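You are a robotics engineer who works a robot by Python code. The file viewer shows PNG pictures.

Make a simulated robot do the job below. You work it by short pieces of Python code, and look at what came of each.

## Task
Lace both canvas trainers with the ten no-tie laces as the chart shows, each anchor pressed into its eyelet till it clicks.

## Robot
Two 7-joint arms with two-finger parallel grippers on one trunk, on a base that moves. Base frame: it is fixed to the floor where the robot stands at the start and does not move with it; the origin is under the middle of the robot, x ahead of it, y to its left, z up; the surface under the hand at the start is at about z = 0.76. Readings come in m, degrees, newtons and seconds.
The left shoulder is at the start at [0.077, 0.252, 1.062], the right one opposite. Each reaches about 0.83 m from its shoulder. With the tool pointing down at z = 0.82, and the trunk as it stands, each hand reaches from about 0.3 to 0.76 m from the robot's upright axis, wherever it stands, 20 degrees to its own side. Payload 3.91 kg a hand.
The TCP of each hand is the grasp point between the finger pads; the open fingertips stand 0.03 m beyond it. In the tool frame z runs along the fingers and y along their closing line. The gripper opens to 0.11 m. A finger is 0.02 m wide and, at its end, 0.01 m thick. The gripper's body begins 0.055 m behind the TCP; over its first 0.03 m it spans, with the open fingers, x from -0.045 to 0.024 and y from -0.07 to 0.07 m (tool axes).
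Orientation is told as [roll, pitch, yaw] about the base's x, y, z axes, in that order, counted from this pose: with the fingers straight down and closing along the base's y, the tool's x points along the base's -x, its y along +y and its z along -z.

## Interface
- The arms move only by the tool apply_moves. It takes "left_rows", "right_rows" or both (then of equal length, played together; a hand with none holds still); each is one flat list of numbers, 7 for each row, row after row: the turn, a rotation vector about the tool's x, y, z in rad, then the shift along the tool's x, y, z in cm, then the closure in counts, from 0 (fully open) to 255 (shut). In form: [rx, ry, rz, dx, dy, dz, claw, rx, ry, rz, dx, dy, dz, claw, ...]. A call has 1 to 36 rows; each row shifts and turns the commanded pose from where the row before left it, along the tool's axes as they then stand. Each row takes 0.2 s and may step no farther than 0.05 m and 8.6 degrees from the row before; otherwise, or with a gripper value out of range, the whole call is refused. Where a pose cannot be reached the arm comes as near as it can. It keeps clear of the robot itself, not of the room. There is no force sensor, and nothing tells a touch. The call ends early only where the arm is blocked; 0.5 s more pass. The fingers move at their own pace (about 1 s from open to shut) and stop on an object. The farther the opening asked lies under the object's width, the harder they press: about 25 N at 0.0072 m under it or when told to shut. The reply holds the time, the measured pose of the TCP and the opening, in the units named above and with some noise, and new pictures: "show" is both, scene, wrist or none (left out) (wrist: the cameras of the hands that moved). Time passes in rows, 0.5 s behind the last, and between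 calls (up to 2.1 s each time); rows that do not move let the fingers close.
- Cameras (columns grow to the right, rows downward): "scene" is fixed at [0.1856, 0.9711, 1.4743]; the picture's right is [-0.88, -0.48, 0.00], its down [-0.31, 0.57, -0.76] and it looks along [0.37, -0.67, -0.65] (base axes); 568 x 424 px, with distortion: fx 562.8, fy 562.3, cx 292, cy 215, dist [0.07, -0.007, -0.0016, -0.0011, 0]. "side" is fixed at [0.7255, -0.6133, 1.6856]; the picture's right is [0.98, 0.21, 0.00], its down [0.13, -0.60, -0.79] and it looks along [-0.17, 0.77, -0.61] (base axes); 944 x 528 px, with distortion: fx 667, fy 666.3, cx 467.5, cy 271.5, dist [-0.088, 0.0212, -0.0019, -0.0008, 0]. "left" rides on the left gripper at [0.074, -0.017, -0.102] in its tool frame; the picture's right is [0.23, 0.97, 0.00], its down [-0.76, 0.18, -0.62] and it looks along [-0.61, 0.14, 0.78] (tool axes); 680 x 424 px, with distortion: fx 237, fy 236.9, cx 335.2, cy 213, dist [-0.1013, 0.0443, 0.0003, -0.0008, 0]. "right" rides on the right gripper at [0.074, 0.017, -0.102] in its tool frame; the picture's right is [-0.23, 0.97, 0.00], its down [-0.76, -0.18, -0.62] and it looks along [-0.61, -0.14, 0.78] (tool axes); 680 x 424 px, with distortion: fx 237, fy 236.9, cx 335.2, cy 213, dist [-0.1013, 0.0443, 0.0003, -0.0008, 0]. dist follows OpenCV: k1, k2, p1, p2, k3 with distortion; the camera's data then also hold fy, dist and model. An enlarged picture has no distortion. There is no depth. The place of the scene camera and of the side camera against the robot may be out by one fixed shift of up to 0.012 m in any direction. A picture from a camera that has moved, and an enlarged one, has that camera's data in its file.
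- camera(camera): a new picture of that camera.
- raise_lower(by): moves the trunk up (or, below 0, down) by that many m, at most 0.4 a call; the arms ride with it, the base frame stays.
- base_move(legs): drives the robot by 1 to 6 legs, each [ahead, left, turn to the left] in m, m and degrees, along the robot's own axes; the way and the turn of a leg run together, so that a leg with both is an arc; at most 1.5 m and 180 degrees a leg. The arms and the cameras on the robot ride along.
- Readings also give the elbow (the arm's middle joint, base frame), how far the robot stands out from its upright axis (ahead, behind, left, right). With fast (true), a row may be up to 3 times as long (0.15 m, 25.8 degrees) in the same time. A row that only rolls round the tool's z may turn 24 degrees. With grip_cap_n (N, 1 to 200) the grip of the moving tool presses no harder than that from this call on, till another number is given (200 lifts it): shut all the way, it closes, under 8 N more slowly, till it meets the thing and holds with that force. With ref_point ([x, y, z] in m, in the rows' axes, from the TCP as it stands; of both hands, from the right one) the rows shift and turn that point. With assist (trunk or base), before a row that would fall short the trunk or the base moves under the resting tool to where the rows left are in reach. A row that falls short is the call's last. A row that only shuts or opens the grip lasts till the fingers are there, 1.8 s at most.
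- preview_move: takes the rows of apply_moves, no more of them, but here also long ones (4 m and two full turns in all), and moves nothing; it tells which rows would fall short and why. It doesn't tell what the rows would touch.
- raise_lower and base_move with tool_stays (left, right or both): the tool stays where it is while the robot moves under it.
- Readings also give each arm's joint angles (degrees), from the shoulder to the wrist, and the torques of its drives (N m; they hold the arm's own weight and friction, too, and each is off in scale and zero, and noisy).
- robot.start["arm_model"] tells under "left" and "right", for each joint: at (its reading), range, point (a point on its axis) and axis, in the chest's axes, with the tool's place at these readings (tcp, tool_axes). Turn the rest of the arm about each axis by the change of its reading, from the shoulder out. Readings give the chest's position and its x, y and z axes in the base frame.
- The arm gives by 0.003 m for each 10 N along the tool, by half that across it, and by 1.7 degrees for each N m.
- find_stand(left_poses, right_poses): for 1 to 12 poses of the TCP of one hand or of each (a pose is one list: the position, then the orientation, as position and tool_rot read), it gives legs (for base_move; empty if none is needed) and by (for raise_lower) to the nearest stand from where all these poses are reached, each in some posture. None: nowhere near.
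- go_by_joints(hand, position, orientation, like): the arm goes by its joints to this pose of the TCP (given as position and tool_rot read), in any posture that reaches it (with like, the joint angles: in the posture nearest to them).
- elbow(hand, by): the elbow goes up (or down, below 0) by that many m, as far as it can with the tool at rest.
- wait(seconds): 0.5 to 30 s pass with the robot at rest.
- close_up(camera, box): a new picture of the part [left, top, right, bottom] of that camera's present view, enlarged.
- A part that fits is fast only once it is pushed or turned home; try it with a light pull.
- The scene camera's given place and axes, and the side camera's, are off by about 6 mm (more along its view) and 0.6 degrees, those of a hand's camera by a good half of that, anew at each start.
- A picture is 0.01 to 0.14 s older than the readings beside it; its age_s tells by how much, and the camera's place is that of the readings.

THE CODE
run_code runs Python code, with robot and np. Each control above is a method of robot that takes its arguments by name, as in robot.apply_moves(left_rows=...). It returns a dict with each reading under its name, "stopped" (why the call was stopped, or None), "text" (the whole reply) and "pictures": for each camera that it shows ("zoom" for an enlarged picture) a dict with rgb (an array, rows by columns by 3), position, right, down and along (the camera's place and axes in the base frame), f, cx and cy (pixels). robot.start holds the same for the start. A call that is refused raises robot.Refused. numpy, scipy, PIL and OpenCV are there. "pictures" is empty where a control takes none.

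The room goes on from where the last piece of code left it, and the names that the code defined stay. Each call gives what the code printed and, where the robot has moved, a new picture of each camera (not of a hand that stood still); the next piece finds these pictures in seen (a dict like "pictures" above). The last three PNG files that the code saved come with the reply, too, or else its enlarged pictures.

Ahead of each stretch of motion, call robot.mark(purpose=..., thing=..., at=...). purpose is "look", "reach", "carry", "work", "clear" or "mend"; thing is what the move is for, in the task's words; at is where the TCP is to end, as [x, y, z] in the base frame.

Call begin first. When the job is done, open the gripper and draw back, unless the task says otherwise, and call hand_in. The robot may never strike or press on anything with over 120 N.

Request:
begin()

```text
The code runs in /workdir/runs/start0.
time_s: 0.0
left_position: [0.3879, 0.455, 1.1082]
left_tool_rot: [0.0, 0.0, 0.2]
left_width: 0.1101
left_joint angles: [27.6, 111.9, 29.8, 104.3, 118.4, -106.6, 25.3]
left_joint torques: [7.88, 13.26, 6.07, -2.21, 0.12, 0.2, 0.03]
left_elbow: [0.1151, 0.5546, 1.2006]
right_position: [0.4311, 0.0169, 1.0787]
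right_tool_rot: [0.0, 0.1, 0.0]
right_width: 0.1098
right_joint angles: [132.4, 5.8, -65.2, 91.2, 101.8, -115.2, 90.3]
right_joint torques: [12.53, 1.38, 8.3, -0.62, 0.07, -0.06, 0.02]
right_elbow: [0.4015, -0.2573, 1.1331]
trunk travel left (down, up): [-0.325, 0.189]
robot x, y, heading: [-0.0001, -0.0024, -0.2]
stands out: [0.489, 0.311, 0.63, 0.325]
chest position: [0.0608, 0.0003, 1.0732]
chest axes: [[0.8457, 0.0, -0.5337], [0.0, 1.0, 0.0], [0.5337, 0.0, 0.8457]]
at 0 s; pictures: scene, right, left, side
```

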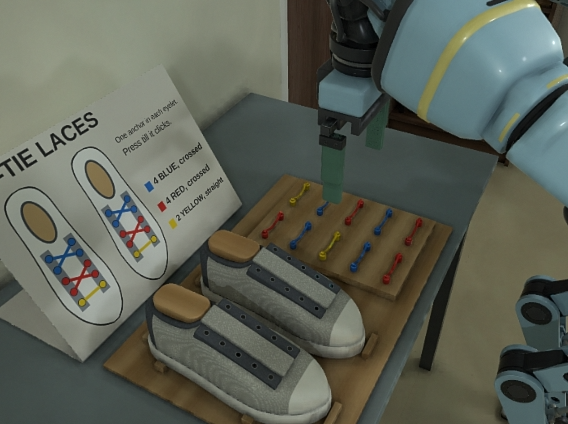

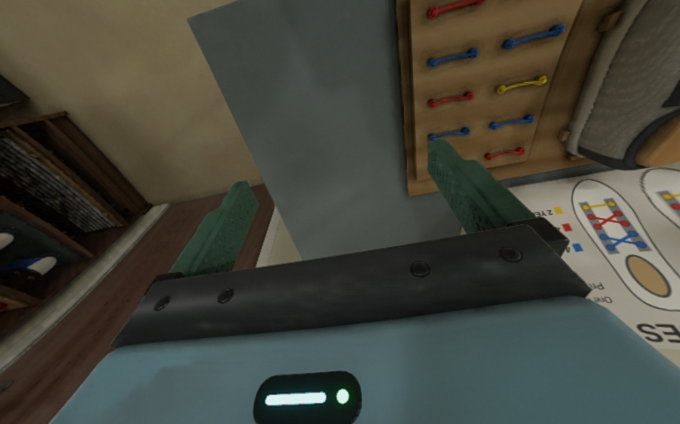

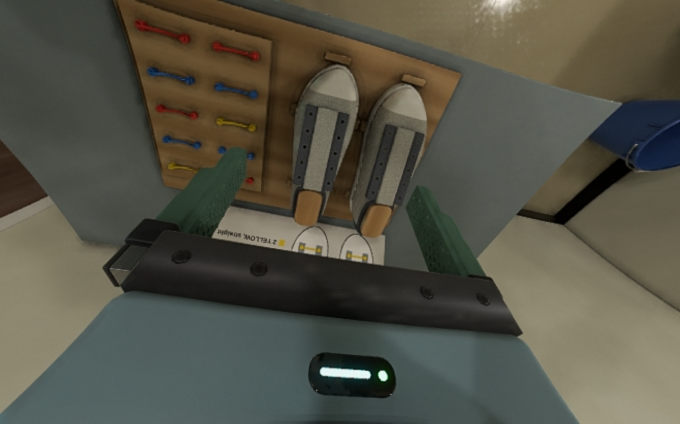

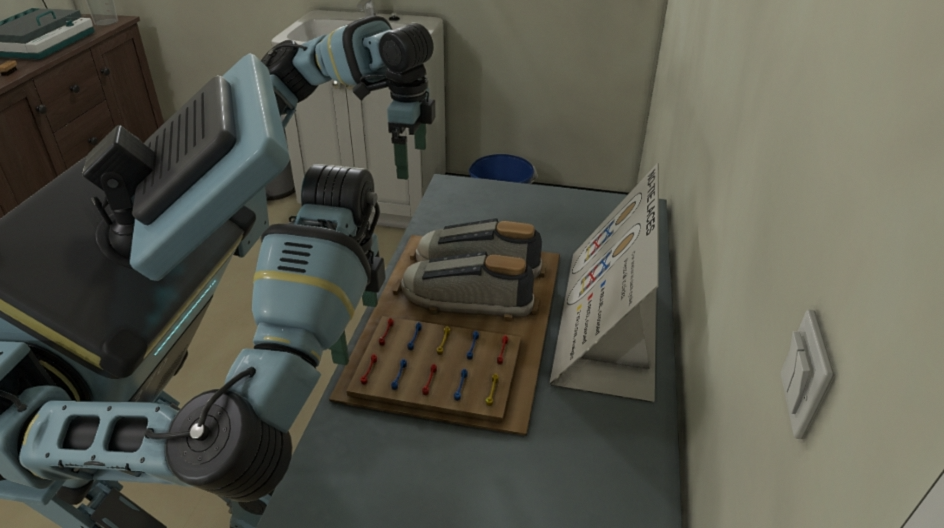

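```python
import json
print(robot.start.keys())
for k,v in robot.start.items():
    if k not in ('pictures',): print(k, v)
for k,p in robot.start['pictures'].items():
    print(k,{a:(b if a!='rgb' else b.shape) for a,b in p.items()})
r=robot.close_up(camera='scene',box=[0,110,240,340])
from PIL import Image
Image.fromarray(r['pictures']['zoom']['rgb']).save('z1.png')
print({a:(b if a!='rgb' else b.shape) for a,b in r['pictures']['zoom'].items()})
r=robot.close_up(camera='scene',box=[240,160,450,310])
Image.fromarray(r['pictures']['zoom']['rgb']).save('z2.png')
r=robot.close_up(camera='scene',box=[130,220,380,424])
Image.fromarray(r['pictures']['zoom']['rgb']).save('z3.png')
```

```text
dict_keys(['stopped', 'text', 'time_s', 'left_position', 'left_tool_rot', 'left_width', 'left_joint angles', 'left_joint torques', 'left_elbow', 'right_position', 'right_tool_rot', 'right_width', 'right_joint angles', 'right_joint torques', 'right_elbow', 'trunk travel left (down, up)', 'robot x, y, heading', 'stands out', 'chest position', 'chest axes', 'pictures', 'arm_model'])
stopped None
text time_s: 0.0
left_position: [0.3879, 0.455, 1.1082]
left_tool_rot: [0.0, 0.0, 0.2]
left_width: 0.1101
left_joint angles: [27.6, 111.9, 29.8, 104.3, 118.4, -106.6, 25.3]
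left_joint torques: [7.88, 13.26, 6.07, -2.21, 0.12, 0.2, 0.03]
left_elbow: [0.1151, 0.5546, 1.2006]
right_position: [0.4311, 0.0169, 1.0787]
right_tool_rot: [0.0, 0.1, 0.0]
right_width: 0.1098
right_joint angles: [132.4, 5.8, -65.2, 91.2, 101.8, -115.2, 90.3]
right_joint torques: [12.53, 1.38, 8.3, -0.62, 0.07, -0.06, 0.02]
right_elbow: [0.4015, -0.2573, 1.1331]
trunk travel left (down, up): [-0.325, 0.189]
robot x, y, heading: [-0.0001, -0.0024, -0.2]
stands out: [0.489, 0.311, 0.63, 0.325]
chest position: [0.0608, 0.0003, 1.0732]
chest axes: [[0.8457, 0.0, -0.5337], [0.0, 1.0, 0.0], [0.5337, 0.0, 0.8457]]
time_s 0.0
left_position [0.3879, 0.455, 1.1082]
left_tool_rot [0.0, 0.0, 0.2]
left_width 0.1101
left_joint angles [27.6, 111.9, 29.8, 104.3, 118.4, -106.6, 25.3]
left_joint torques [7.88, 13.26, 6.07, -2.21, 0.12, 0.2, 0.03]
left_elbow [0.1151, 0.5546, 1.2006]
right_position [0.4311, 0.0169, 1.0787]
right_tool_rot [0.0, 0.1, 0.0]
right_width 0.1098
right_joint angles [132.4, 5.8, -65.2, 91.2, 101.8, -115.2, 90.3]
right_joint torques [12.53, 1.38, 8.3, -0.62, 0.07, -0.06, 0.02]
right_elbow [0.4015, -0.2573, 1.1331]
trunk travel left (down, up) [-0.325, 0.189]
robot x, y, heading [-0.0001, -0.0024, -0.2]
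stands out [0.489, 0.311, 0.63, 0.325]
chest position [0.0608, 0.0003, 1.0732]
chest axes [[0.8457, 0.0, -0.5337], [0.0, 1.0, 0.0], [0.5337, 0.0, 0.8457]]
arm_model {'left': {'at': [27.58, 111.87, 29.78, 104.28, 118.37, -106.56, 25.27], 'range': [[-66.0, 170.0], [-23.0, 147.0], [-147.0, 147.0], [2.0, 144.0], [-164.0, 164.0], [-115.0, 115.0], [-172.0, 172.0]], 'point': [[0.02, 0.182, 0.0], [0.02, 0.252, 0.0], [0.0028, 0.3447, 0.033], [-0.0207, 0.5553, 0.1342], [0.0355, 0.5408, 0.219], [0.157, 0.4555, 0.366], [0.1863, 0.4555, 0.3195]], 'axis': [[0.0, -1.0, 0.0], [0.8864, 0.0, 0.463], [0.1724, -0.9281, -0.3301], [0.8132, 0.3232, -0.484], [-0.5813, 0.4082, -0.7039], [-0.36, -0.9048, -0.2274], [-0.5338, -0.0002, 0.8456]], 'slides': [False, False, False, False, False, False, False], 'tcp': [0.2584, 0.4556, 0.2053], 'tool_axes': [[-0.8456, -0.0012, -0.5338], [-0.0011, 1.0, -0.0005], [0.5338, 0.0002, -0.8456]]}, 'right': {'at': [132.43, 5.77, -65.24, 91.17, 101.77, -115.16, 90.27], 'range': [[-66.0, 170.0], [-23.0, 147.0], [-147.0, 147.0], [2.0, 144.0], [-164.0, 164.0], [-115.0, 115.0], [-172.0, 172.0]], 'point': [[0.02, -0.182, 0.0], [0.02, -0.252, 0.0], [0.0933, -0.262, 0.067], [0.2579, -0.2584, 0.2345], [0.2572, -0.1718, 0.29], [0.2091, 0.0173, 0.3645], [0.2385, 0.0173, 0.318]], 'axis': [[0.0, -1.0, 0.0], [0.6747, 0.0, -0.7381], [0.7344, -0.1005, 0.6713], [-0.6438, -0.4167, 0.6418], [-0.2301, 0.9053, 0.357], [0.8458, 0.0046, 0.5336], [0.5336, -0.0006, -0.8458]], 'slides': [False, False, False, False, False, False, False], 'tcp': [0.3105, 0.0172, 0.2038], 'tool_axes': [[-0.8458, 0.0001, -0.5336], [0.0004, 1.0, -0.0005], [0.5336, -0.0006, -0.8458]]}}
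scene {'position': array([0.1856, 0.9711, 1.4743]), 'right': array([-0.8775, -0.4795,  0.    ]), 'down': array([-0.3105,  0.5683, -0.762 ]), 'along': array([ 0.3654, -0.6687, -0.6476]), 'f': 562.8, 'cx': 292.0, 'cy': 215.0, 'fy': 562.3, 'dist': array([ 0.07  , -0.007 , -0.0016, -0.0011,  0.    ]), 'model': 'radial', 'age_s': 0.033, 'rgb': (424, 568, 3)}
right {'position': array([0.3581, 0.0352, 1.1819]), 'right': array([0.2257, 0.9742, 0.0017]), 'down': array([ 0.7615, -0.1775,  0.6235]), 'along': array([ 0.6077, -0.1394, -0.7818]), 'f': 237.0, 'cx': 335.2, 'cy': 213.0, 'fy': 236.9, 'dist': array([-0.1013,  0.0443,  0.0003, -0.0008,  0.    ]), 'model': 'radial', 'age_s': 0.016, 'rgb': (424, 680, 3)}
left {'position': array([0.3149, 0.4386, 1.2105]), 'right': array([-2.290e-01,  9.734e-01, -9.000e-04]), 'down': array([0.7612, 0.1797, 0.6231]), 'along': array([ 0.6067,  0.142 , -0.7821]), 'f': 237.0, 'cx': 335.2, 'cy': 213.0, 'fy': 236.9, 'dist': array([-0.1013,  0.0443,  0.0003, -0.0008,  0.    ]), 'model': 'radial', 'age_s': 0.026, 'rgb': (424, 680, 3)}
side {'position': array([ 0.7255, -0.6133,  1.6856]), 'right': array([0.9773, 0.2117, 0.    ]), 'down': array([ 0.1291, -0.596 , -0.7925]), 'along': array([-0.1678,  0.7745, -0.6099]), 'f': 667.0, 'cx': 467.5, 'cy': 271.5, 'fy': 666.3, 'dist': array([-0.088 ,  0.0212, -0.0019, -0.0008,  0.    ]), 'model': 'radial', 'age_s': 0.037, 'rgb': (528, 944, 3)}
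{'position': array([0.1856, 0.9711, 1.4743]), 'right': array([-0.8775, -0.4795,  0.    ]), 'down': array([-0.3105,  0.5683, -0.762 ]), 'along': array([ 0.3654, -0.6687, -0.6476]), 'f': 1033.3, 'cx': 527.4, 'cy': 192.1, 'age_s': 0.033, 'rgb': (421, 568, 3)}
at 0 s; pictures: z1.png, z2.png, z3.png
```

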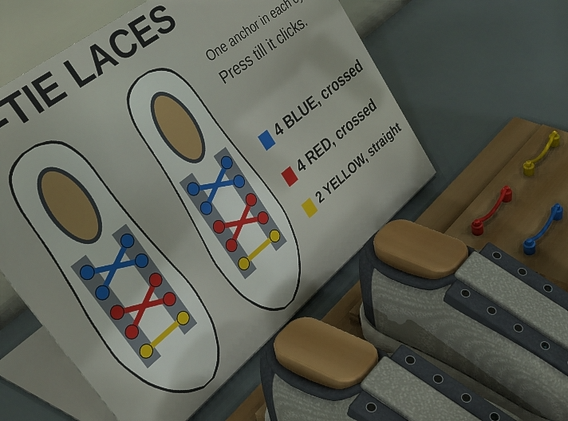

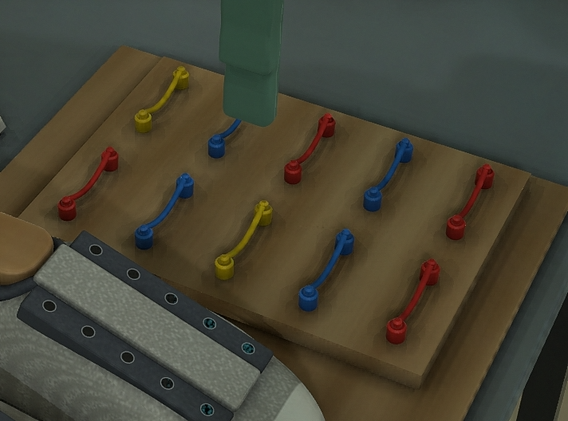

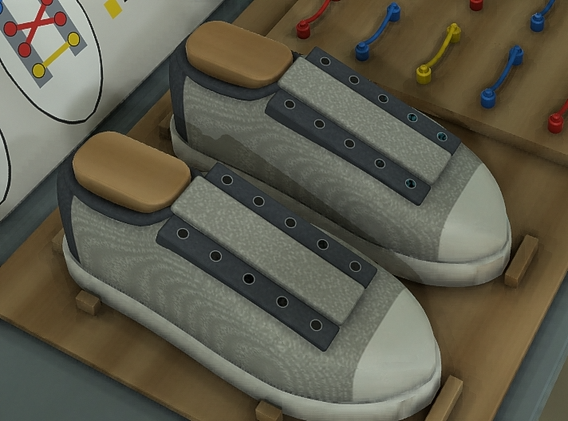

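```python
def zoom(cam,box,name=None):
    r=robot.close_up(camera=cam,box=[int(b) for b in box])
    p=r['pictures']['zoom']
    if name: Image.fromarray(p['rgb']).save(name)
    return p
z=zoom('side',[400,310,490,370],'z1.png'); print(z['rgb'].shape,z['f'])
z=zoom('scene',[300,215,380,280],'z2.png'); print(z['rgb'].shape,z['f'])
z=zoom('side',[390,205,560,325],'z3.png'); print(z['rgb'].shape,z['f'])
```

```text
(523, 944, 3) 5780.6
(421, 568, 3) 3644.8
(523, 944, 3) 2896.6
at 0 s; pictures: z1.png, z2.png, z3.png
```

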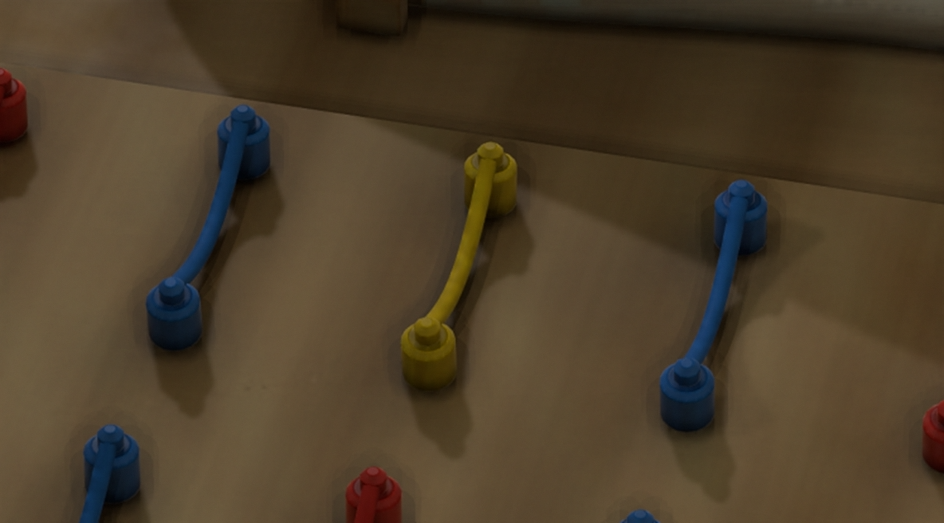

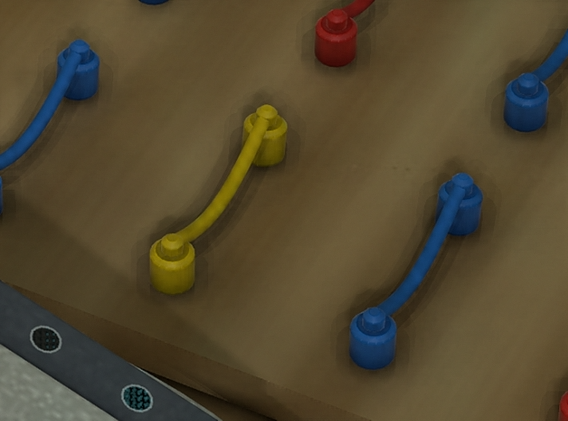

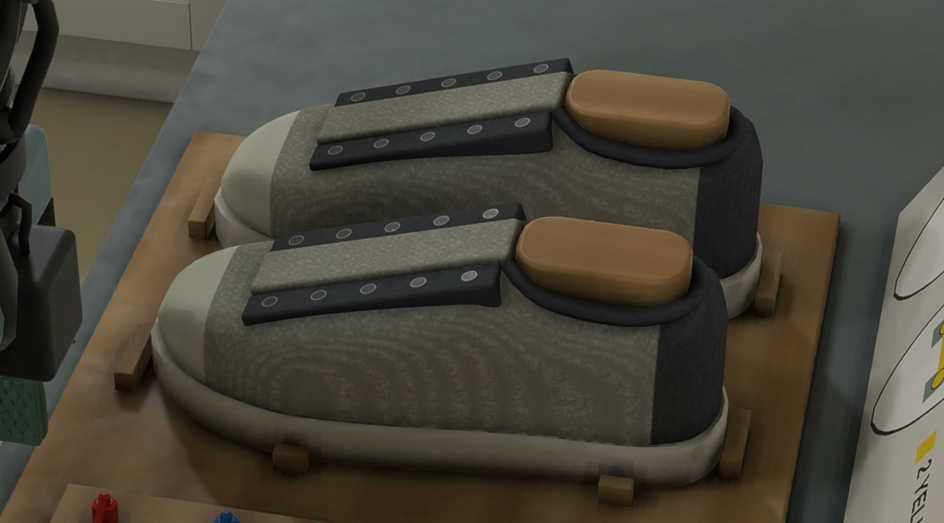

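```python
z=zoom('left',[120,10,290,120],'z1.png'); print(z['rgb'].shape,z['f'])
z=zoom('left',[270,80,440,230],'z2.png'); print(z['rgb'].shape,z['f'])
z=zoom('right',[410,0,600,170],'z3.png'); print(z['rgb'].shape,z['f'])
```

```text
(423, 680, 3) 830.8
(423, 680, 3) 640.9
(423, 680, 3) 549.0
at 0 s; pictures: z1.png, z2.png, z3.png
```

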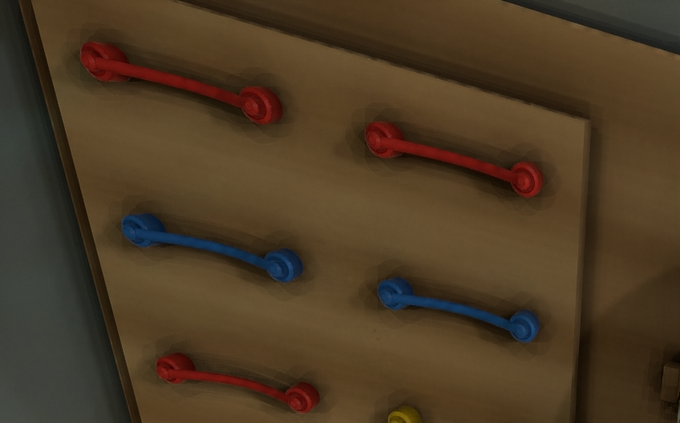

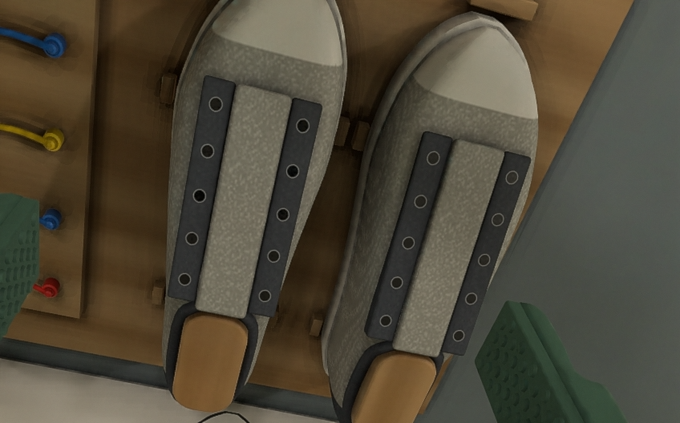

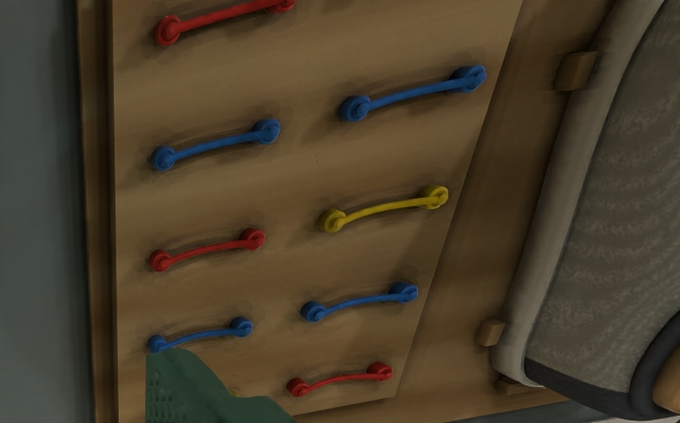

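```python
import cv2, scipy
from scipy.spatial.transform import Rotation as Rot
np.set_printoptions(precision=4,suppress=True,linewidth=150)
def Rcam(p): 
    R=np.array([p['right'],p['down'],p['along']],float)
    U,S,Vt=np.linalg.svd(R); return U@Vt
def K(p): return np.array([[p['f'],0,p['cx']],[0,p.get('fy',p['f']),p['cy']],[0,0,1.]])
def proj(p,X):
    X=np.atleast_2d(np.array(X,float))
    c=(X-p['position'])@Rcam(p).T
    d=np.array(p.get('dist',np.zeros(5)),float)
    uv,_=cv2.projectPoints(c,np.zeros(3),np.zeros(3),K(p),d)
    return uv[:,0]
def ray(p,uv):
    d=np.array(p.get('dist',np.zeros(5)),float)
    n=cv2.undistortPointsIter(np.array([[uv]],float),K(p),d,None,None,(cv2.TERM_CRITERIA_COUNT|cv2.TERM_CRITERIA_EPS,50,1e-10))[0,0]
    v=Rcam(p).T@np.array([n[0],n[1],1.]); return v/np.linalg.norm(v)
def tri(obs):
    A=np.zeros((3,3));b=np.zeros(3)
    for p,uv in obs:
        v=ray(p,uv);M=np.eye(3)-np.outer(v,v);A+=M;b+=M@p['position']
    X=np.linalg.solve(A,b)
    res=[np.linalg.norm((np.eye(3)-np.outer(ray(p,uv),ray(p,uv)))@(X-p['position'])) for p,uv in obs]
    return X,np.array(res)
def onz(p,uv,z):
    v=ray(p,uv); return p['position']+v*(z-p['position'][2])/v[2]
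P0=robot.start['pictures']
zl2=zoom('left',[270,80,440,230]); zs3=zoom('scene',[130,220,380,424]); zd3=zoom('side',[390,205,560,325])
# shoe A = nearer the tray (right), B = left shoe.  row 0 at toe
eyL={'AR':[(215,104),(207,151),(199,196),(191,239),(185,280)],'AL':[(302,126),(292,171),(283,215),(274,256),(265,296)],
     'BR':[(433,158),(420,202),(408,243),(396,283),(385,321)],'BL':[(512,177),(498,220),(484,260),(471,299),(459,336)]}
eyS={'AR':[(442,137),(412,118),(383,99),(354,80),(325,61)],'AL':[(410,184),(379,163),(349,144),(319,124),(290,104)],
     'BR':[(356,266),(323,244),(290,222),(258,201),(226,180)],'BL':[(316,325),(282,302),(249,279),(215,256),(183,234)]}
eyD={'AR':[(269,301),(318,295),(368,288),(419,282),(470,275)],'AL':[(295,240),(343,234),(392,227),(441,220),(490,213)],
     'BR':[(335,149),(381,143),(428,136),(475,129),(523,122)],'BL':[(358,97),(403,90),(448,83),(494,76),(541,69)]}
EY={}
for k in eyL:
    for i in range(5):
        X,res=tri([(zl2,eyL[k][i]),(zs3,eyS[k][i]),(zd3,eyD[k][i])])
        EY[k,i]=X;print(k,i,X,res)
```

```text
AR 0 [0.4172 0.4291 0.8415] [0.0068 0.0066 0.0024]
AR 1 [0.4414 0.4292 0.8492] [0.0063 0.0062 0.0022]
AR 2 [0.4654 0.4291 0.8573] [0.006  0.0062 0.0022]
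AR 3 [0.4897 0.4288 0.8651] [0.0057 0.006  0.0022]
AR 4 [0.5137 0.4291 0.8731] [0.005  0.0054 0.0021]
AL 0 [0.4177 0.479  0.8408] [0.0072 0.0065 0.003 ]
AL 1 [0.4419 0.4787 0.8488] [0.0064 0.0059 0.0027]
AL 2 [0.4659 0.4791 0.8565] [0.0063 0.0061 0.0026]
AL 3 [0.4898 0.479  0.8645] [0.0058 0.0057 0.0026]
AL 4 [0.5136 0.4787 0.8726] [0.0055 0.0055 0.0025]
BR 0 [0.418  0.558  0.8402] [0.0076 0.0067 0.0037]
BR 1 [0.4424 0.5578 0.8479] [0.0073 0.0065 0.0036]
BR 2 [0.4667 0.5577 0.8557] [0.0067 0.0059 0.0035]
BR 3 [0.4909 0.5577 0.8635] [0.0067 0.0059 0.0036]
BR 4 [0.5151 0.5578 0.8711] [0.0065 0.0057 0.0036]
BL 0 [0.4185 0.6086 0.8387] [0.0076 0.0062 0.0041]
BL 1 [0.4428 0.6086 0.8466] [0.0075 0.0062 0.004 ]
BL 2 [0.4668 0.6083 0.8545] [0.0074 0.0061 0.004 ]
BL 3 [0.4912 0.6082 0.8625] [0.0071 0.0058 0.0039]
BL 4 [0.5152 0.6082 0.8701] [0.0068 0.0057 0.0038]
at 0 s; pictures: 011_zoom.png, 012_zoom.png, 013_zoom.png
```

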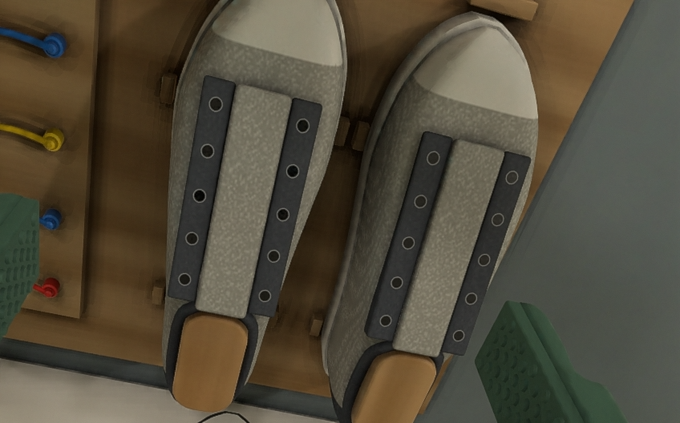

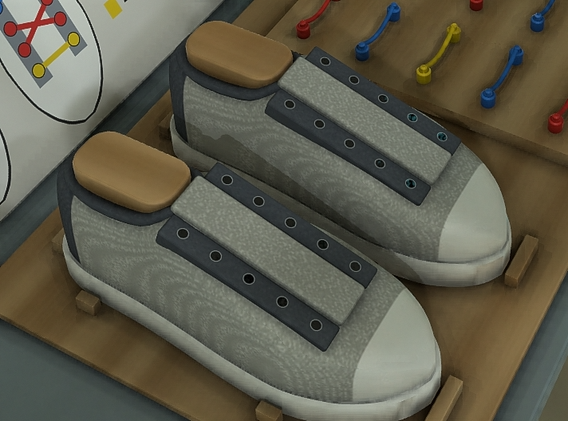

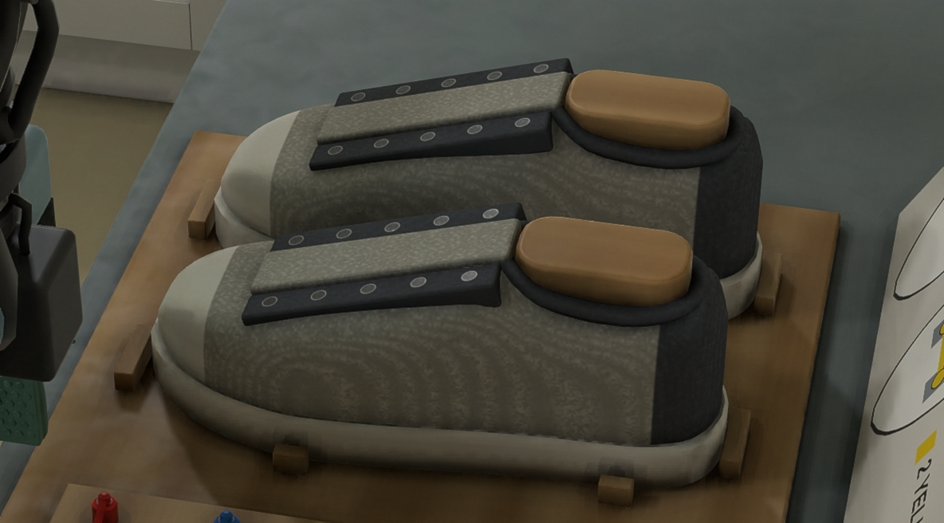

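```python
z=zoom('scene',[240,255,345,330],'z1.png'); print(z['rgb'].shape,z['f'])
z=zoom('left',[295,95,355,150],'z2.png'); print(z['rgb'].shape,z['f'])
z=zoom('side',[380,110,450,190],'z3.png'); print(z['rgb'].shape,z['f'])
```

```text
(421, 568, 3) 3044.9
(423, 680, 3) 1737.8
(523, 944, 3) 4318.2
at 0 s; pictures: z1.png, z2.png, z3.png
```

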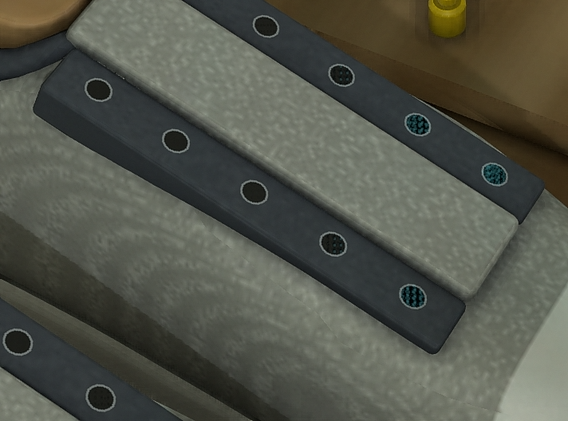

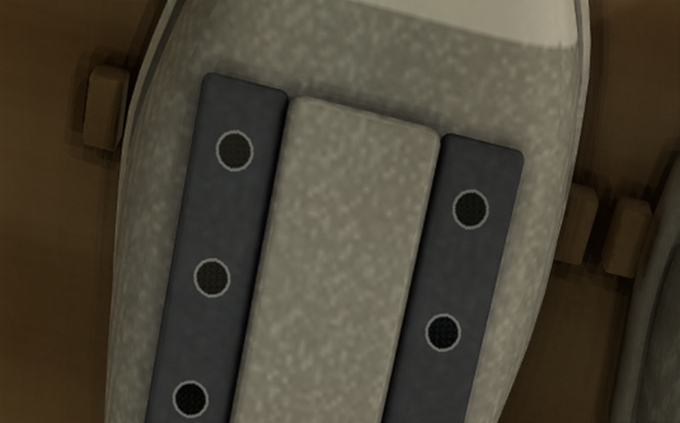

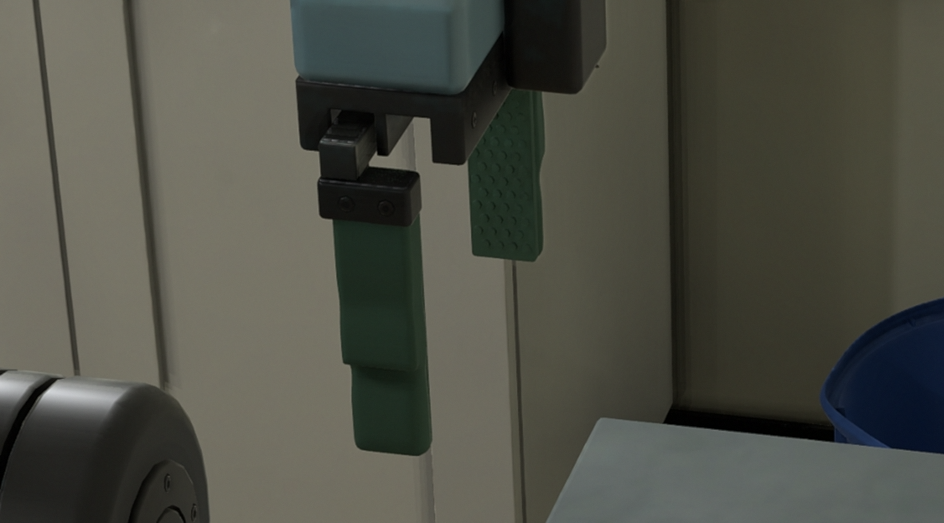

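```python
zA=zoom('side',[350,305,520,415],'z1.png'); zB=zoom('scene',[240,160,450,310],'z2.png')
L=[];
for i in range(6):
    r=robot.camera(camera='left'); 
    if i==0: print(r.keys(), r['text'])
    p=r['pictures']['left']; L.append(np.r_[p['position'],p['along'],p['right']])
print(np.array(L))
```

```text
dict_keys(['stopped', 'text', 'taken', 'pictures']) taken
[[ 0.3149  0.4386  1.2105  0.6067  0.142  -0.7821 -0.229   0.9734 -0.0009]
 [ 0.3149  0.4386  1.2105  0.6067  0.142  -0.7821 -0.229   0.9734 -0.0009]
 [ 0.3149  0.4386  1.2105  0.6067  0.142  -0.7821 -0.229   0.9734 -0.0009]
 [ 0.3149  0.4386  1.2105  0.6067  0.142  -0.7821 -0.229   0.9734 -0.0009]
 [ 0.3149  0.4386  1.2105  0.6067  0.142  -0.7821 -0.229   0.9734 -0.0009]
 [ 0.3149  0.4386  1.2105  0.6067  0.142  -0.7821 -0.229   0.9734 -0.0009]]
at 0 s; pictures: z1.png, z2.png
```

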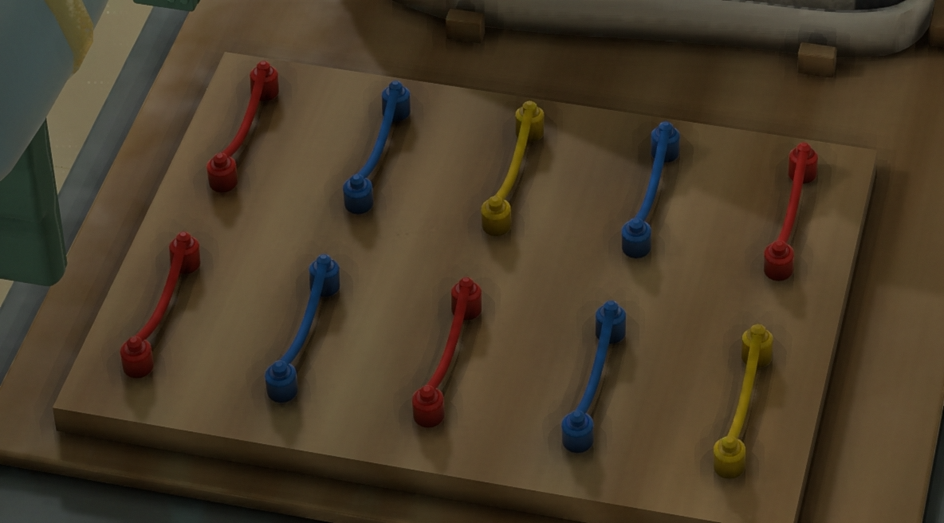

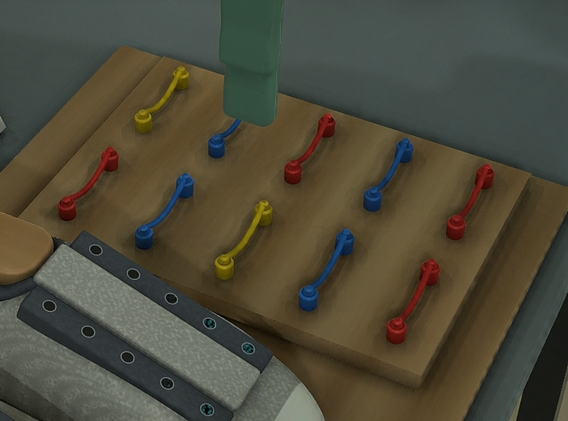

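```python
kD={('N',0,'L'):(263,66),('N',0,'R'):(220,158),('N',1,'L'):(395,87),('N',1,'R'):(357,179),('N',2,'L'):(529,106),('N',2,'R'):(496,201),('N',3,'L'):(665,128),('N',3,'R'):(636,223),('N',4,'L'):(803,148),('N',4,'R'):(779,245),
    ('F',0,'L'):(183,238),('F',0,'R'):(135,341),('F',1,'L'):(323,261),('F',1,'R'):(280,366),('F',2,'L'):(466,283),('F',2,'R'):(428,391),('F',3,'L'):(610,306),('F',3,'R'):(577,416),('F',4,'L'):(758,329),('F',4,'R'):(730,441)}
kS={('N',0,'L'):(397,321),('N',0,'R'):(431,263),('N',1,'L'):(309,289),('N',1,'R'):(345,232),('N',2,'L'):(224,258),('N',2,'R'):(263,203),('N',3,'L'):(143,228),('N',3,'R'):(185,177),('N',4,'L'):(66,200),('N',4,'R'):(110,151),
    ('F',0,'L'):(456,219),('F',0,'R'):(486,168),('F',1,'L'):(373,191),('F',1,'R'):(405,142),('F',2,'L'):(293,164),('F',2,'R'):(328,117),('F',3,'L'):(216,138),('F',4,'L'):(142,113),('F',4,'R'):(180,69)}
AN={}
for k in kS:
    X,res=tri([(zA,kD[k]),(zB,kS[k])]);AN[k]=X;print(k,X,res)
COL={('N',0):'r',('N',1):'b',('N',2):'y',('N',3):'b',('N',4):'r',('F',0):'r',('F',1):'b',('F',2):'r',('F',3):'b',('F',4):'y'}
for k in COL:
    if k+('R',) in AN: print(k,COL[k],np.linalg.norm(AN[k+('L',)]-AN[k+('R',)]))
for i in range(5):
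    X,res=tri([(zs3,eyS['AR'][i]),(zd3,eyD['AR'][i])]);print(X,res)
    X,res=tri([(zs3,eyS['BL'][i]),(zd3,eyD['BL'][i])]);print(X,res)
```

```text
('N', 0, 'L') [0.36   0.3317 0.7949] [0.0025 0.0025]
('N', 0, 'R') [0.3596 0.2738 0.7946] [0.0025 0.0025]
('N', 1, 'L') [0.4184 0.3314 0.7941] [0.0024 0.0024]
('N', 1, 'R') [0.4186 0.2734 0.7949] [0.0023 0.0023]
('N', 2, 'L') [0.477  0.3317 0.7941] [0.0021 0.0021]
('N', 2, 'R') [0.4773 0.273  0.7946] [0.0023 0.0023]
('N', 3, 'L') [0.5357 0.3312 0.7935] [0.0018 0.0018]
('N', 3, 'R') [0.5353 0.2734 0.7937] [0.0023 0.0023]
('N', 4, 'L') [0.594  0.3315 0.7933] [0.0019 0.0019]
('N', 4, 'R') [0.5937 0.2735 0.7933] [0.0023 0.0023]
('F', 0, 'L') [0.3597 0.2266 0.7944] [0.0023 0.0023]
('F', 0, 'R') [0.3594 0.1688 0.7948] [0.0027 0.0027]
('F', 1, 'L') [0.4181 0.2263 0.7939] [0.0023 0.0023]
('F', 1, 'R') [0.418  0.1685 0.7943] [0.0026 0.0026]
('F', 2, 'L') [0.4767 0.2265 0.7939] [0.0024 0.0024]
('F', 2, 'R') [0.4764 0.1681 0.794 ] [0.0029 0.0029]
('F', 3, 'L') [0.5351 0.2264 0.7938] [0.0021 0.0021]
('F', 4, 'L') [0.5939 0.2265 0.7937] [0.0021 0.0021]
('F', 4, 'R') [0.594  0.1679 0.794 ] [0.0021 0.0021]
('N', 0) r 0.05789931713233167
('N', 1) b 0.058029387089076276
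('N', 2) y 0.058732541443460774
('N', 3) b 0.057747189054792154
('N', 4) r 0.05796099758084666
('F', 0) r 0.05779911388686331
('F', 1) b 0.057871340939112594
('F', 2) r 0.05835458818040824
('F', 4) y 0.058596858372996725
[0.4135 0.4337 0.8401] [0.0023 0.0023]
[0.4143 0.6136 0.8391] [0.0019 0.0019]
[0.438  0.4337 0.8477] [0.002 0.002]
[0.4387 0.6138 0.8468] [0.0018 0.0018]
[0.4623 0.4337 0.8557] [0.0022 0.0022]
[0.4628 0.6136 0.8546] [0.0017 0.0017]
[0.4869 0.4334 0.8634] [0.0023 0.0023]
[0.4874 0.6136 0.8624] [0.0013 0.0013]
[0.5113 0.4332 0.8715] [0.0021 0.0021]
[0.5116 0.6136 0.87  ] [0.0015 0.0015]
at 0 s; pictures: none, as the robot has not moved
```

```python
SZ={'scene':(568,424),'side':(944,528),'left':(680,424),'right':(680,424)}
def zoomat(cam,pic,X,mag=6,name=None):
    W,H=SZ[cam]; u,v=proj(pic,X)[0]
    w,h=W/mag,H/mag
    l=min(max(u-w/2,0),W-w);t=min(max(v-h/2,0),H-h)
    return zoom(cam,[round(l),round(t),round(l+w),round(t+h)],name)
def crop(p,X,half,scale):
    u,v=proj(p,X)[0]
    M=np.array([[scale,0,-(u-half)*scale],[0,scale,-(v-half)*scale]],float)
    return cv2.warpAffine(p['rgb'],M,(int(2*half*scale),int(2*half*scale)),flags=cv2.INTER_CUBIC)
def gam(im,g=0.65): return (255*(im/255.)**g).astype(np.uint8)
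k=('N',2,'L')
a=zoomat('scene',P0['scene'],AN[k],10); b=zoomat('side',P0['side'],AN[('N',2,'R')],10); c=zoomat('right',P0['right'],AN[('N',1,'L')],8)
print(a['f'],b['f'],c['f'])
ims=[crop(a,AN[k]-[0,0,.007],80,3),crop(b,AN[('N',2,'R')]-[0,0,.007],80,3),crop(c,AN[('N',1,'L')]-[0,0,.007],80,3)]
Image.fromarray(gam(np.hstack(ims))).save('z1.png')
Image.fromarray(gam(c['rgb'])).save('z2.png')
```

```text
5611.1 6526.8 1710.1
at 0 s; pictures: z1.png, z2.png
```

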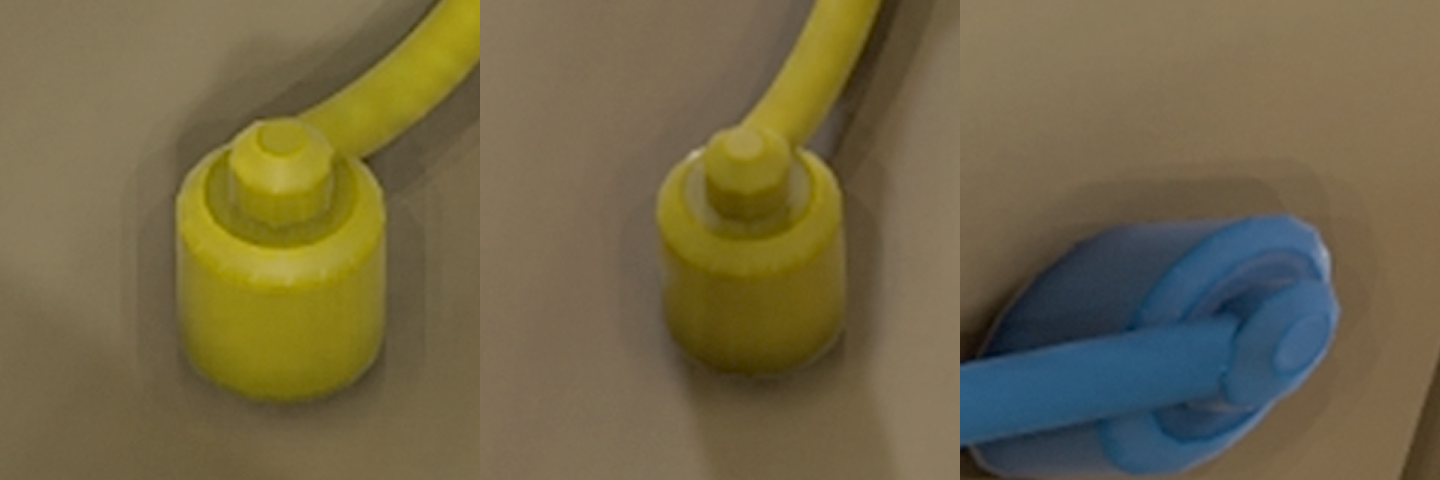

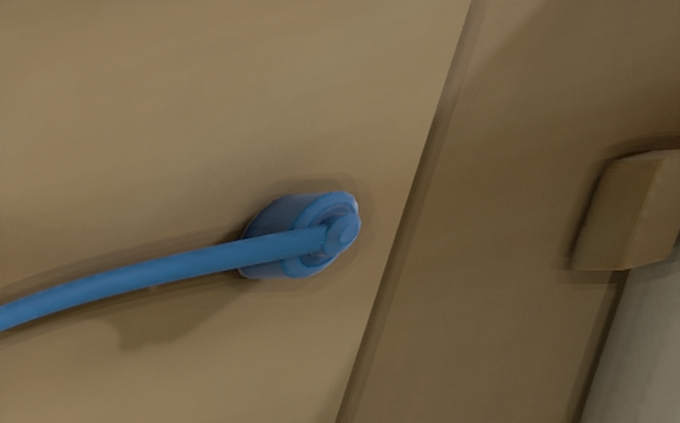

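```python
from scipy import ndimage as ndi
from scipy.optimize import least_squares, minimize
def unit(v): v=np.array(v,float); return v/np.linalg.norm(v)
def circle(C,n,r,N=48):
    n=unit(n); a=unit(np.cross(n,[0.1,1,0.05]) if abs(n[1])<0.9 else np.cross(n,[1,0,0])); b=np.cross(n,a)
    t=np.linspace(0,2*np.pi,N,endpoint=False)
    return np.array(C)+r*(np.outer(np.cos(t),a)+np.outer(np.sin(t),b))
def samp(I,uv): return ndi.map_coordinates(I,[uv[...,1],uv[...,0]],order=1,mode='nearest')
def fit_ring(p,X,n,uv0=None,win=0.004,r=0.0035):
    I=ndi.gaussian_filter(p['rgb'].astype(float).mean(2),0.7); I=np.log(I+15)
    c=proj(p,X)[0]; sc=p['f']/((X-p['position'])@p['along'])
    if uv0 is None: uv0=c
    def rings(r): return [proj(p,circle(X,n,q))-c for q in (r,r-0.0007,r+0.0007)]
    def score(u,RR):
        a,b,d=[samp(I,q+u[...,None,:]) for q in RR]
        return np.minimum(np.clip(a-b,-.3,.5)+0.1,np.clip(a-d,-.3,.5)).mean(-1)
    w=win*sc; g=np.arange(-w,w+1e-6,max(0.7,sc*0.00015)); U=np.stack(np.meshgrid(g,g),-1).reshape(-1,2)+uv0
    RR=rings(r); s=score(U,RR); u=U[np.argmax(s)]
    o=minimize(lambda x:-score(x[:2],rings(r*(1+x[2]*0.02))),np.r_[u,0],method='Nelder-Mead',options=dict(xatol=0.03,fatol=1e-5,initial_simplex=np.r_[u,0]+np.r_[np.zeros((1,3)),np.eye(3)]))
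    return o.x[:2],-o.fun,r*(1+o.x[2]*0.02)
def feat(rgb,col):
    f=ndi.gaussian_filter(rgb.astype(float),(0.7,0.7,0)); r,g,b=f[...,0],f[...,1],f[...,2]
    if col=='r': return np.clip(((r-g)/(r+g+6)-0.2)/0.35,0,1)
    if col=='b': return np.clip(((b-r)/(b+r+6)-0.12)/0.35,0,1)*np.clip(((b-g)/(b+g+6)+0.02)/0.08,0,1)
    if col=='y': return np.clip(((g-b)/(g+b+6)-0.33)/0.3,0,1)*np.clip(((r-g)/(r+g+6)+0.12)/0.08,0,1)
HEAD=[(0.0055,0.0),(0.006,0.0005),(0.006,0.0105),(0.0045,0.012)]
KNOB=[(0.003,0.012),(0.003,0.0153),(0.0013,0.017)]
def hull(p,B,ax,prof):
    pts=np.vstack([proj(p,circle(B+unit(ax)*h,ax,r,40)) for r,h in prof])
    return cv2.convexHull(pts.astype(np.float32))[:,0].astype(float)
def resamp(H,N):
    H2=np.vstack([H,H[:1]]); d=np.r_[0,np.cumsum(np.linalg.norm(np.diff(H2,axis=0),axis=1))]
    s=np.linspace(0,d[-1],N,endpoint=False); P=np.c_[np.interp(s,d,H2[:,0]),np.interp(s,d,H2[:,1])]
    T=np.roll(P,-1,0)-np.roll(P,1,0); Nn=np.c_[T[:,1],-T[:,0]]; Nn/=np.linalg.norm(Nn,axis=1)[:,None]
    Nn*=np.sign(((P-P.mean(0))*Nn).sum(1))[:,None]
    return P,Nn
def contour(p,B,ax):
    Hh=hull(p,B,ax,HEAD);Hk=hull(p,B,ax,KNOB)
    P1,N1=resamp(Hh,70);P2,N2=resamp(Hk,36)
    m1=np.array([cv2.pointPolygonTest(Hk.astype(np.float32),tuple(map(float,q)),False)<0 for q in P1])
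    m2=np.array([cv2.pointPolygonTest(Hh.astype(np.float32),tuple(map(float,q)),False)<0 for q in P2])
    return np.vstack([P1[m1],P2[m2]]),np.vstack([N1[m1],N2[m2]])
def fit_anchor(p,B,ax,col,uv0=None,win=0.005):
    # B: centre of the head's underside. returns pixel of B
    F=feat(p['rgb'],col); c=proj(p,B)[0]; sc=p['f']/((B-p['position'])@p['along'])
    if uv0 is None: uv0=c
    P,N=contour(p,B,ax); P=P-c
    def score(u,d,k=1): 
        Q=P.mean(0)+(P-P.mean(0))*k
        return (samp(F,Q-d*N+u[...,None,:])-samp(F,Q+d*N+u[...,None,:])).mean(-1)
    w=win*sc; g=np.arange(-w,w+1e-6,max(0.7,sc*0.0003)); U=np.stack(np.meshgrid(g,g),-1).reshape(-1,2)+uv0
    s=score(U,0.0008*sc)+score(U,0.0004*sc); u=U[np.argmax(s)]
    t=np.linspace(-0.0009,0.0009,19)*sc
    for it in range(3):
        prof=samp(F,P[:,None,:]+u+t[None,:,None]*N[:,None,:])
        hi=prof[:,:3].mean(1);lo=prof[:,-3:].mean(1);ok=(hi-lo)>0.45
        if ok.sum()<10: return u,0,0,0
        e=(np.clip((prof[ok]-lo[ok,None])/(hi-lo)[ok,None],0,1).mean(1)-0.5)*(t[-1]-t[0])*19/18
        A=np.c_[N[ok],np.ones(ok.sum())]
        o=least_squares(lambda x:np.r_[A@x-e,x[2]*1.0],np.zeros(3),loss='soft_l1',f_scale=0.00015*sc)
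        u=u+o.x[:2]
    return u,ok.mean(),o.x[2]/sc*1000,np.std(A@o.x-e)/sc*1000
def drawpts(im,P,col=(255,255,255)):
    for q in P: cv2.circle(im,(int(round(q[0]*8)),int(round(q[1]*8))),4,col,-1,cv2.LINE_AA,3)
AN[('F',3,'R')]=AN[('F',3,'L')]-[0,0.058,0]
nE=unit([-0.31,0,0.95])
OBS=[]  # dict(cam,view,pic(no rgb),key,uv)
def strip(p): return {k:v for k,v in p.items() if k!='rgb'}
def conv(pa,uv,pb):  # pixel of the same ray in another picture of the same camera pose
    return proj(pb,pa['position']+ray(pa,uv))[0]
for cam,zp,E in (('scene',zs3,eyS),('side',zd3,eyD),('left',zl2,eyL)):
    for k in E:
        for i in range(5):
            X=EY[k,i]; d=np.linalg.norm(X-zp['position']); Xr=zp['position']+ray(zp,E[k][i])*d
            z=zoomat(cam,P0[cam],Xr,7)
            uv,s,r=fit_ring(z,Xr,nE,win=0.002)
            OBS.append(dict(cam=cam,view=0,pic=strip(z),key=(k,i),uv=uv,s=s))
            print(cam,k,i,round(s,2),round(r*1000,2),(uv-proj(z,Xr)[0]).round(1),end=' | ')
        print()
Image.fromarray(z['rgb']).save('z1.png')
```

```text
scene AR 0 0.5 3.65 [-0.7 -1.2] | scene AR 1 0.5 3.65 [ 0.6 -1.9] | scene AR 2 0.5 3.66 [-0.5 -1.8] | scene AR 3 0.5 3.67 [-0.6 -1.2] | scene AR 4 0.49 3.67 [0.  0.4] | 
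scene AL 0 0.5 3.66 [ 1.3 -1.2] | scene AL 1 0.5 3.67 [2.6 1.9] | scene AL 2 0.5 3.67 [ 1.  -1.9] | scene AL 3 0.5 3.64 [ 0.6 -0.9] | scene AL 4 0.5 3.67 [-1.7  0.3] | 
scene BR 0 0.5 3.68 [-3.1  0.9] | scene BR 1 0.5 3.67 [-1.9  1.2] | scene BR 2 0.5 3.73 [0.8 2.4] | scene BR 3 0.5 3.68 [1.4 0.6] | scene BR 4 0.5 3.68 [ 2.7 -0.4] | 
scene BL 0 0.5 3.69 [-0.1  0. ] | scene BL 1 0.5 3.68 [ 0.3 -0.4] | scene BL 2 0.5 3.71 [-1.7 -1. ] | scene BL 3 0.5 3.72 [ 1.7 -0.2] | scene BL 4 0.5 3.69 [-1.2 -2.1] | 
side AR 0 0.29 3.59 [0.7 0.1] | side AR 1 0.3 3.53 [ 0.6 -0.4] | side AR 2 0.26 3.46 [-0.3  0.5] | side AR 3 0.23 3.36 [-1.5 -0.4] | side AR 4 0.17 3.29 [-1.8  0.9] | 
side AL 0 0.27 3.54 [ 1.6 -0.5] | side AL 1 0.29 3.5 [ 1.1 -1.4] | side AL 2 0.26 3.42 [-0.1 -0.5] | side AL 3 0.21 3.35 [ 0.1 -0. ] | side AL 4 0.18 3.24 [0.7 0. ] | 
side BR 0 0.22 3.48 [0.1 1.3] | side BR 1 0.22 3.45 [ 0.  -0.2] | side BR 2 0.21 3.43 [-0.8  0.1] | side BR 3 0.22 3.38 [-0.6 -0.2] | side BR 4 0.21 3.32 [-1.1 -0.1] | 
side BL 0 0.22 3.52 [ 0.1 -1.1] | side BL 1 0.22 3.44 [-0.2 -1.1] | side BL 2 0.21 3.42 [ 0.7 -1. ] | side BL 3 0.23 3.43 [ 0.5 -1.4] | side BL 4 0.21 3.42 [-0.2 -1.4] | 
left AR 0 0.5 3.57 [1.  0.2] | left AR 1 0.5 3.54 [0.3 0. ] | left AR 2 0.5 3.57 [ 0.7 -0.8] | left AR 3 0.5 3.55 [ 1.8 -1.1] | left AR 4 0.49 3.56 [-1.5 -1.4] | 
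left AL 0 0.49 3.58 [ 1.3 -1. ] | left AL 1 0.5 3.58 [1.1 0.4] | left AL 2 0.49 3.59 [-0.6 -1.2] | left AL 3 0.5 3.59 [-1.3  0.3] | left AL 4 0.48 3.57 [-1. -0.] | 
left BR 0 0.5 3.58 [0.2 0.1] | left BR 1 0.5 3.59 [ 0.6 -1.5] | left BR 2 0.5 3.6 [0.4 0.1] | left BR 3 0.5 3.6 [ 1.4 -1.1] | left BR 4 0.48 3.6 [ 1.3 -0.8] | 
left BL 0 0.5 3.59 [-0.7  1.1] | left BL 1 0.5 3.61 [-1.6 -0.7] | left BL 2 0.5 3.61 [-0.4 -0.3] | left BL 3 0.49 3.62 [-0.2 -0.9] | left BL 4 0.48 3.61 [-1.4 -0.8] |
at 0 s; pictures: z1.png
```

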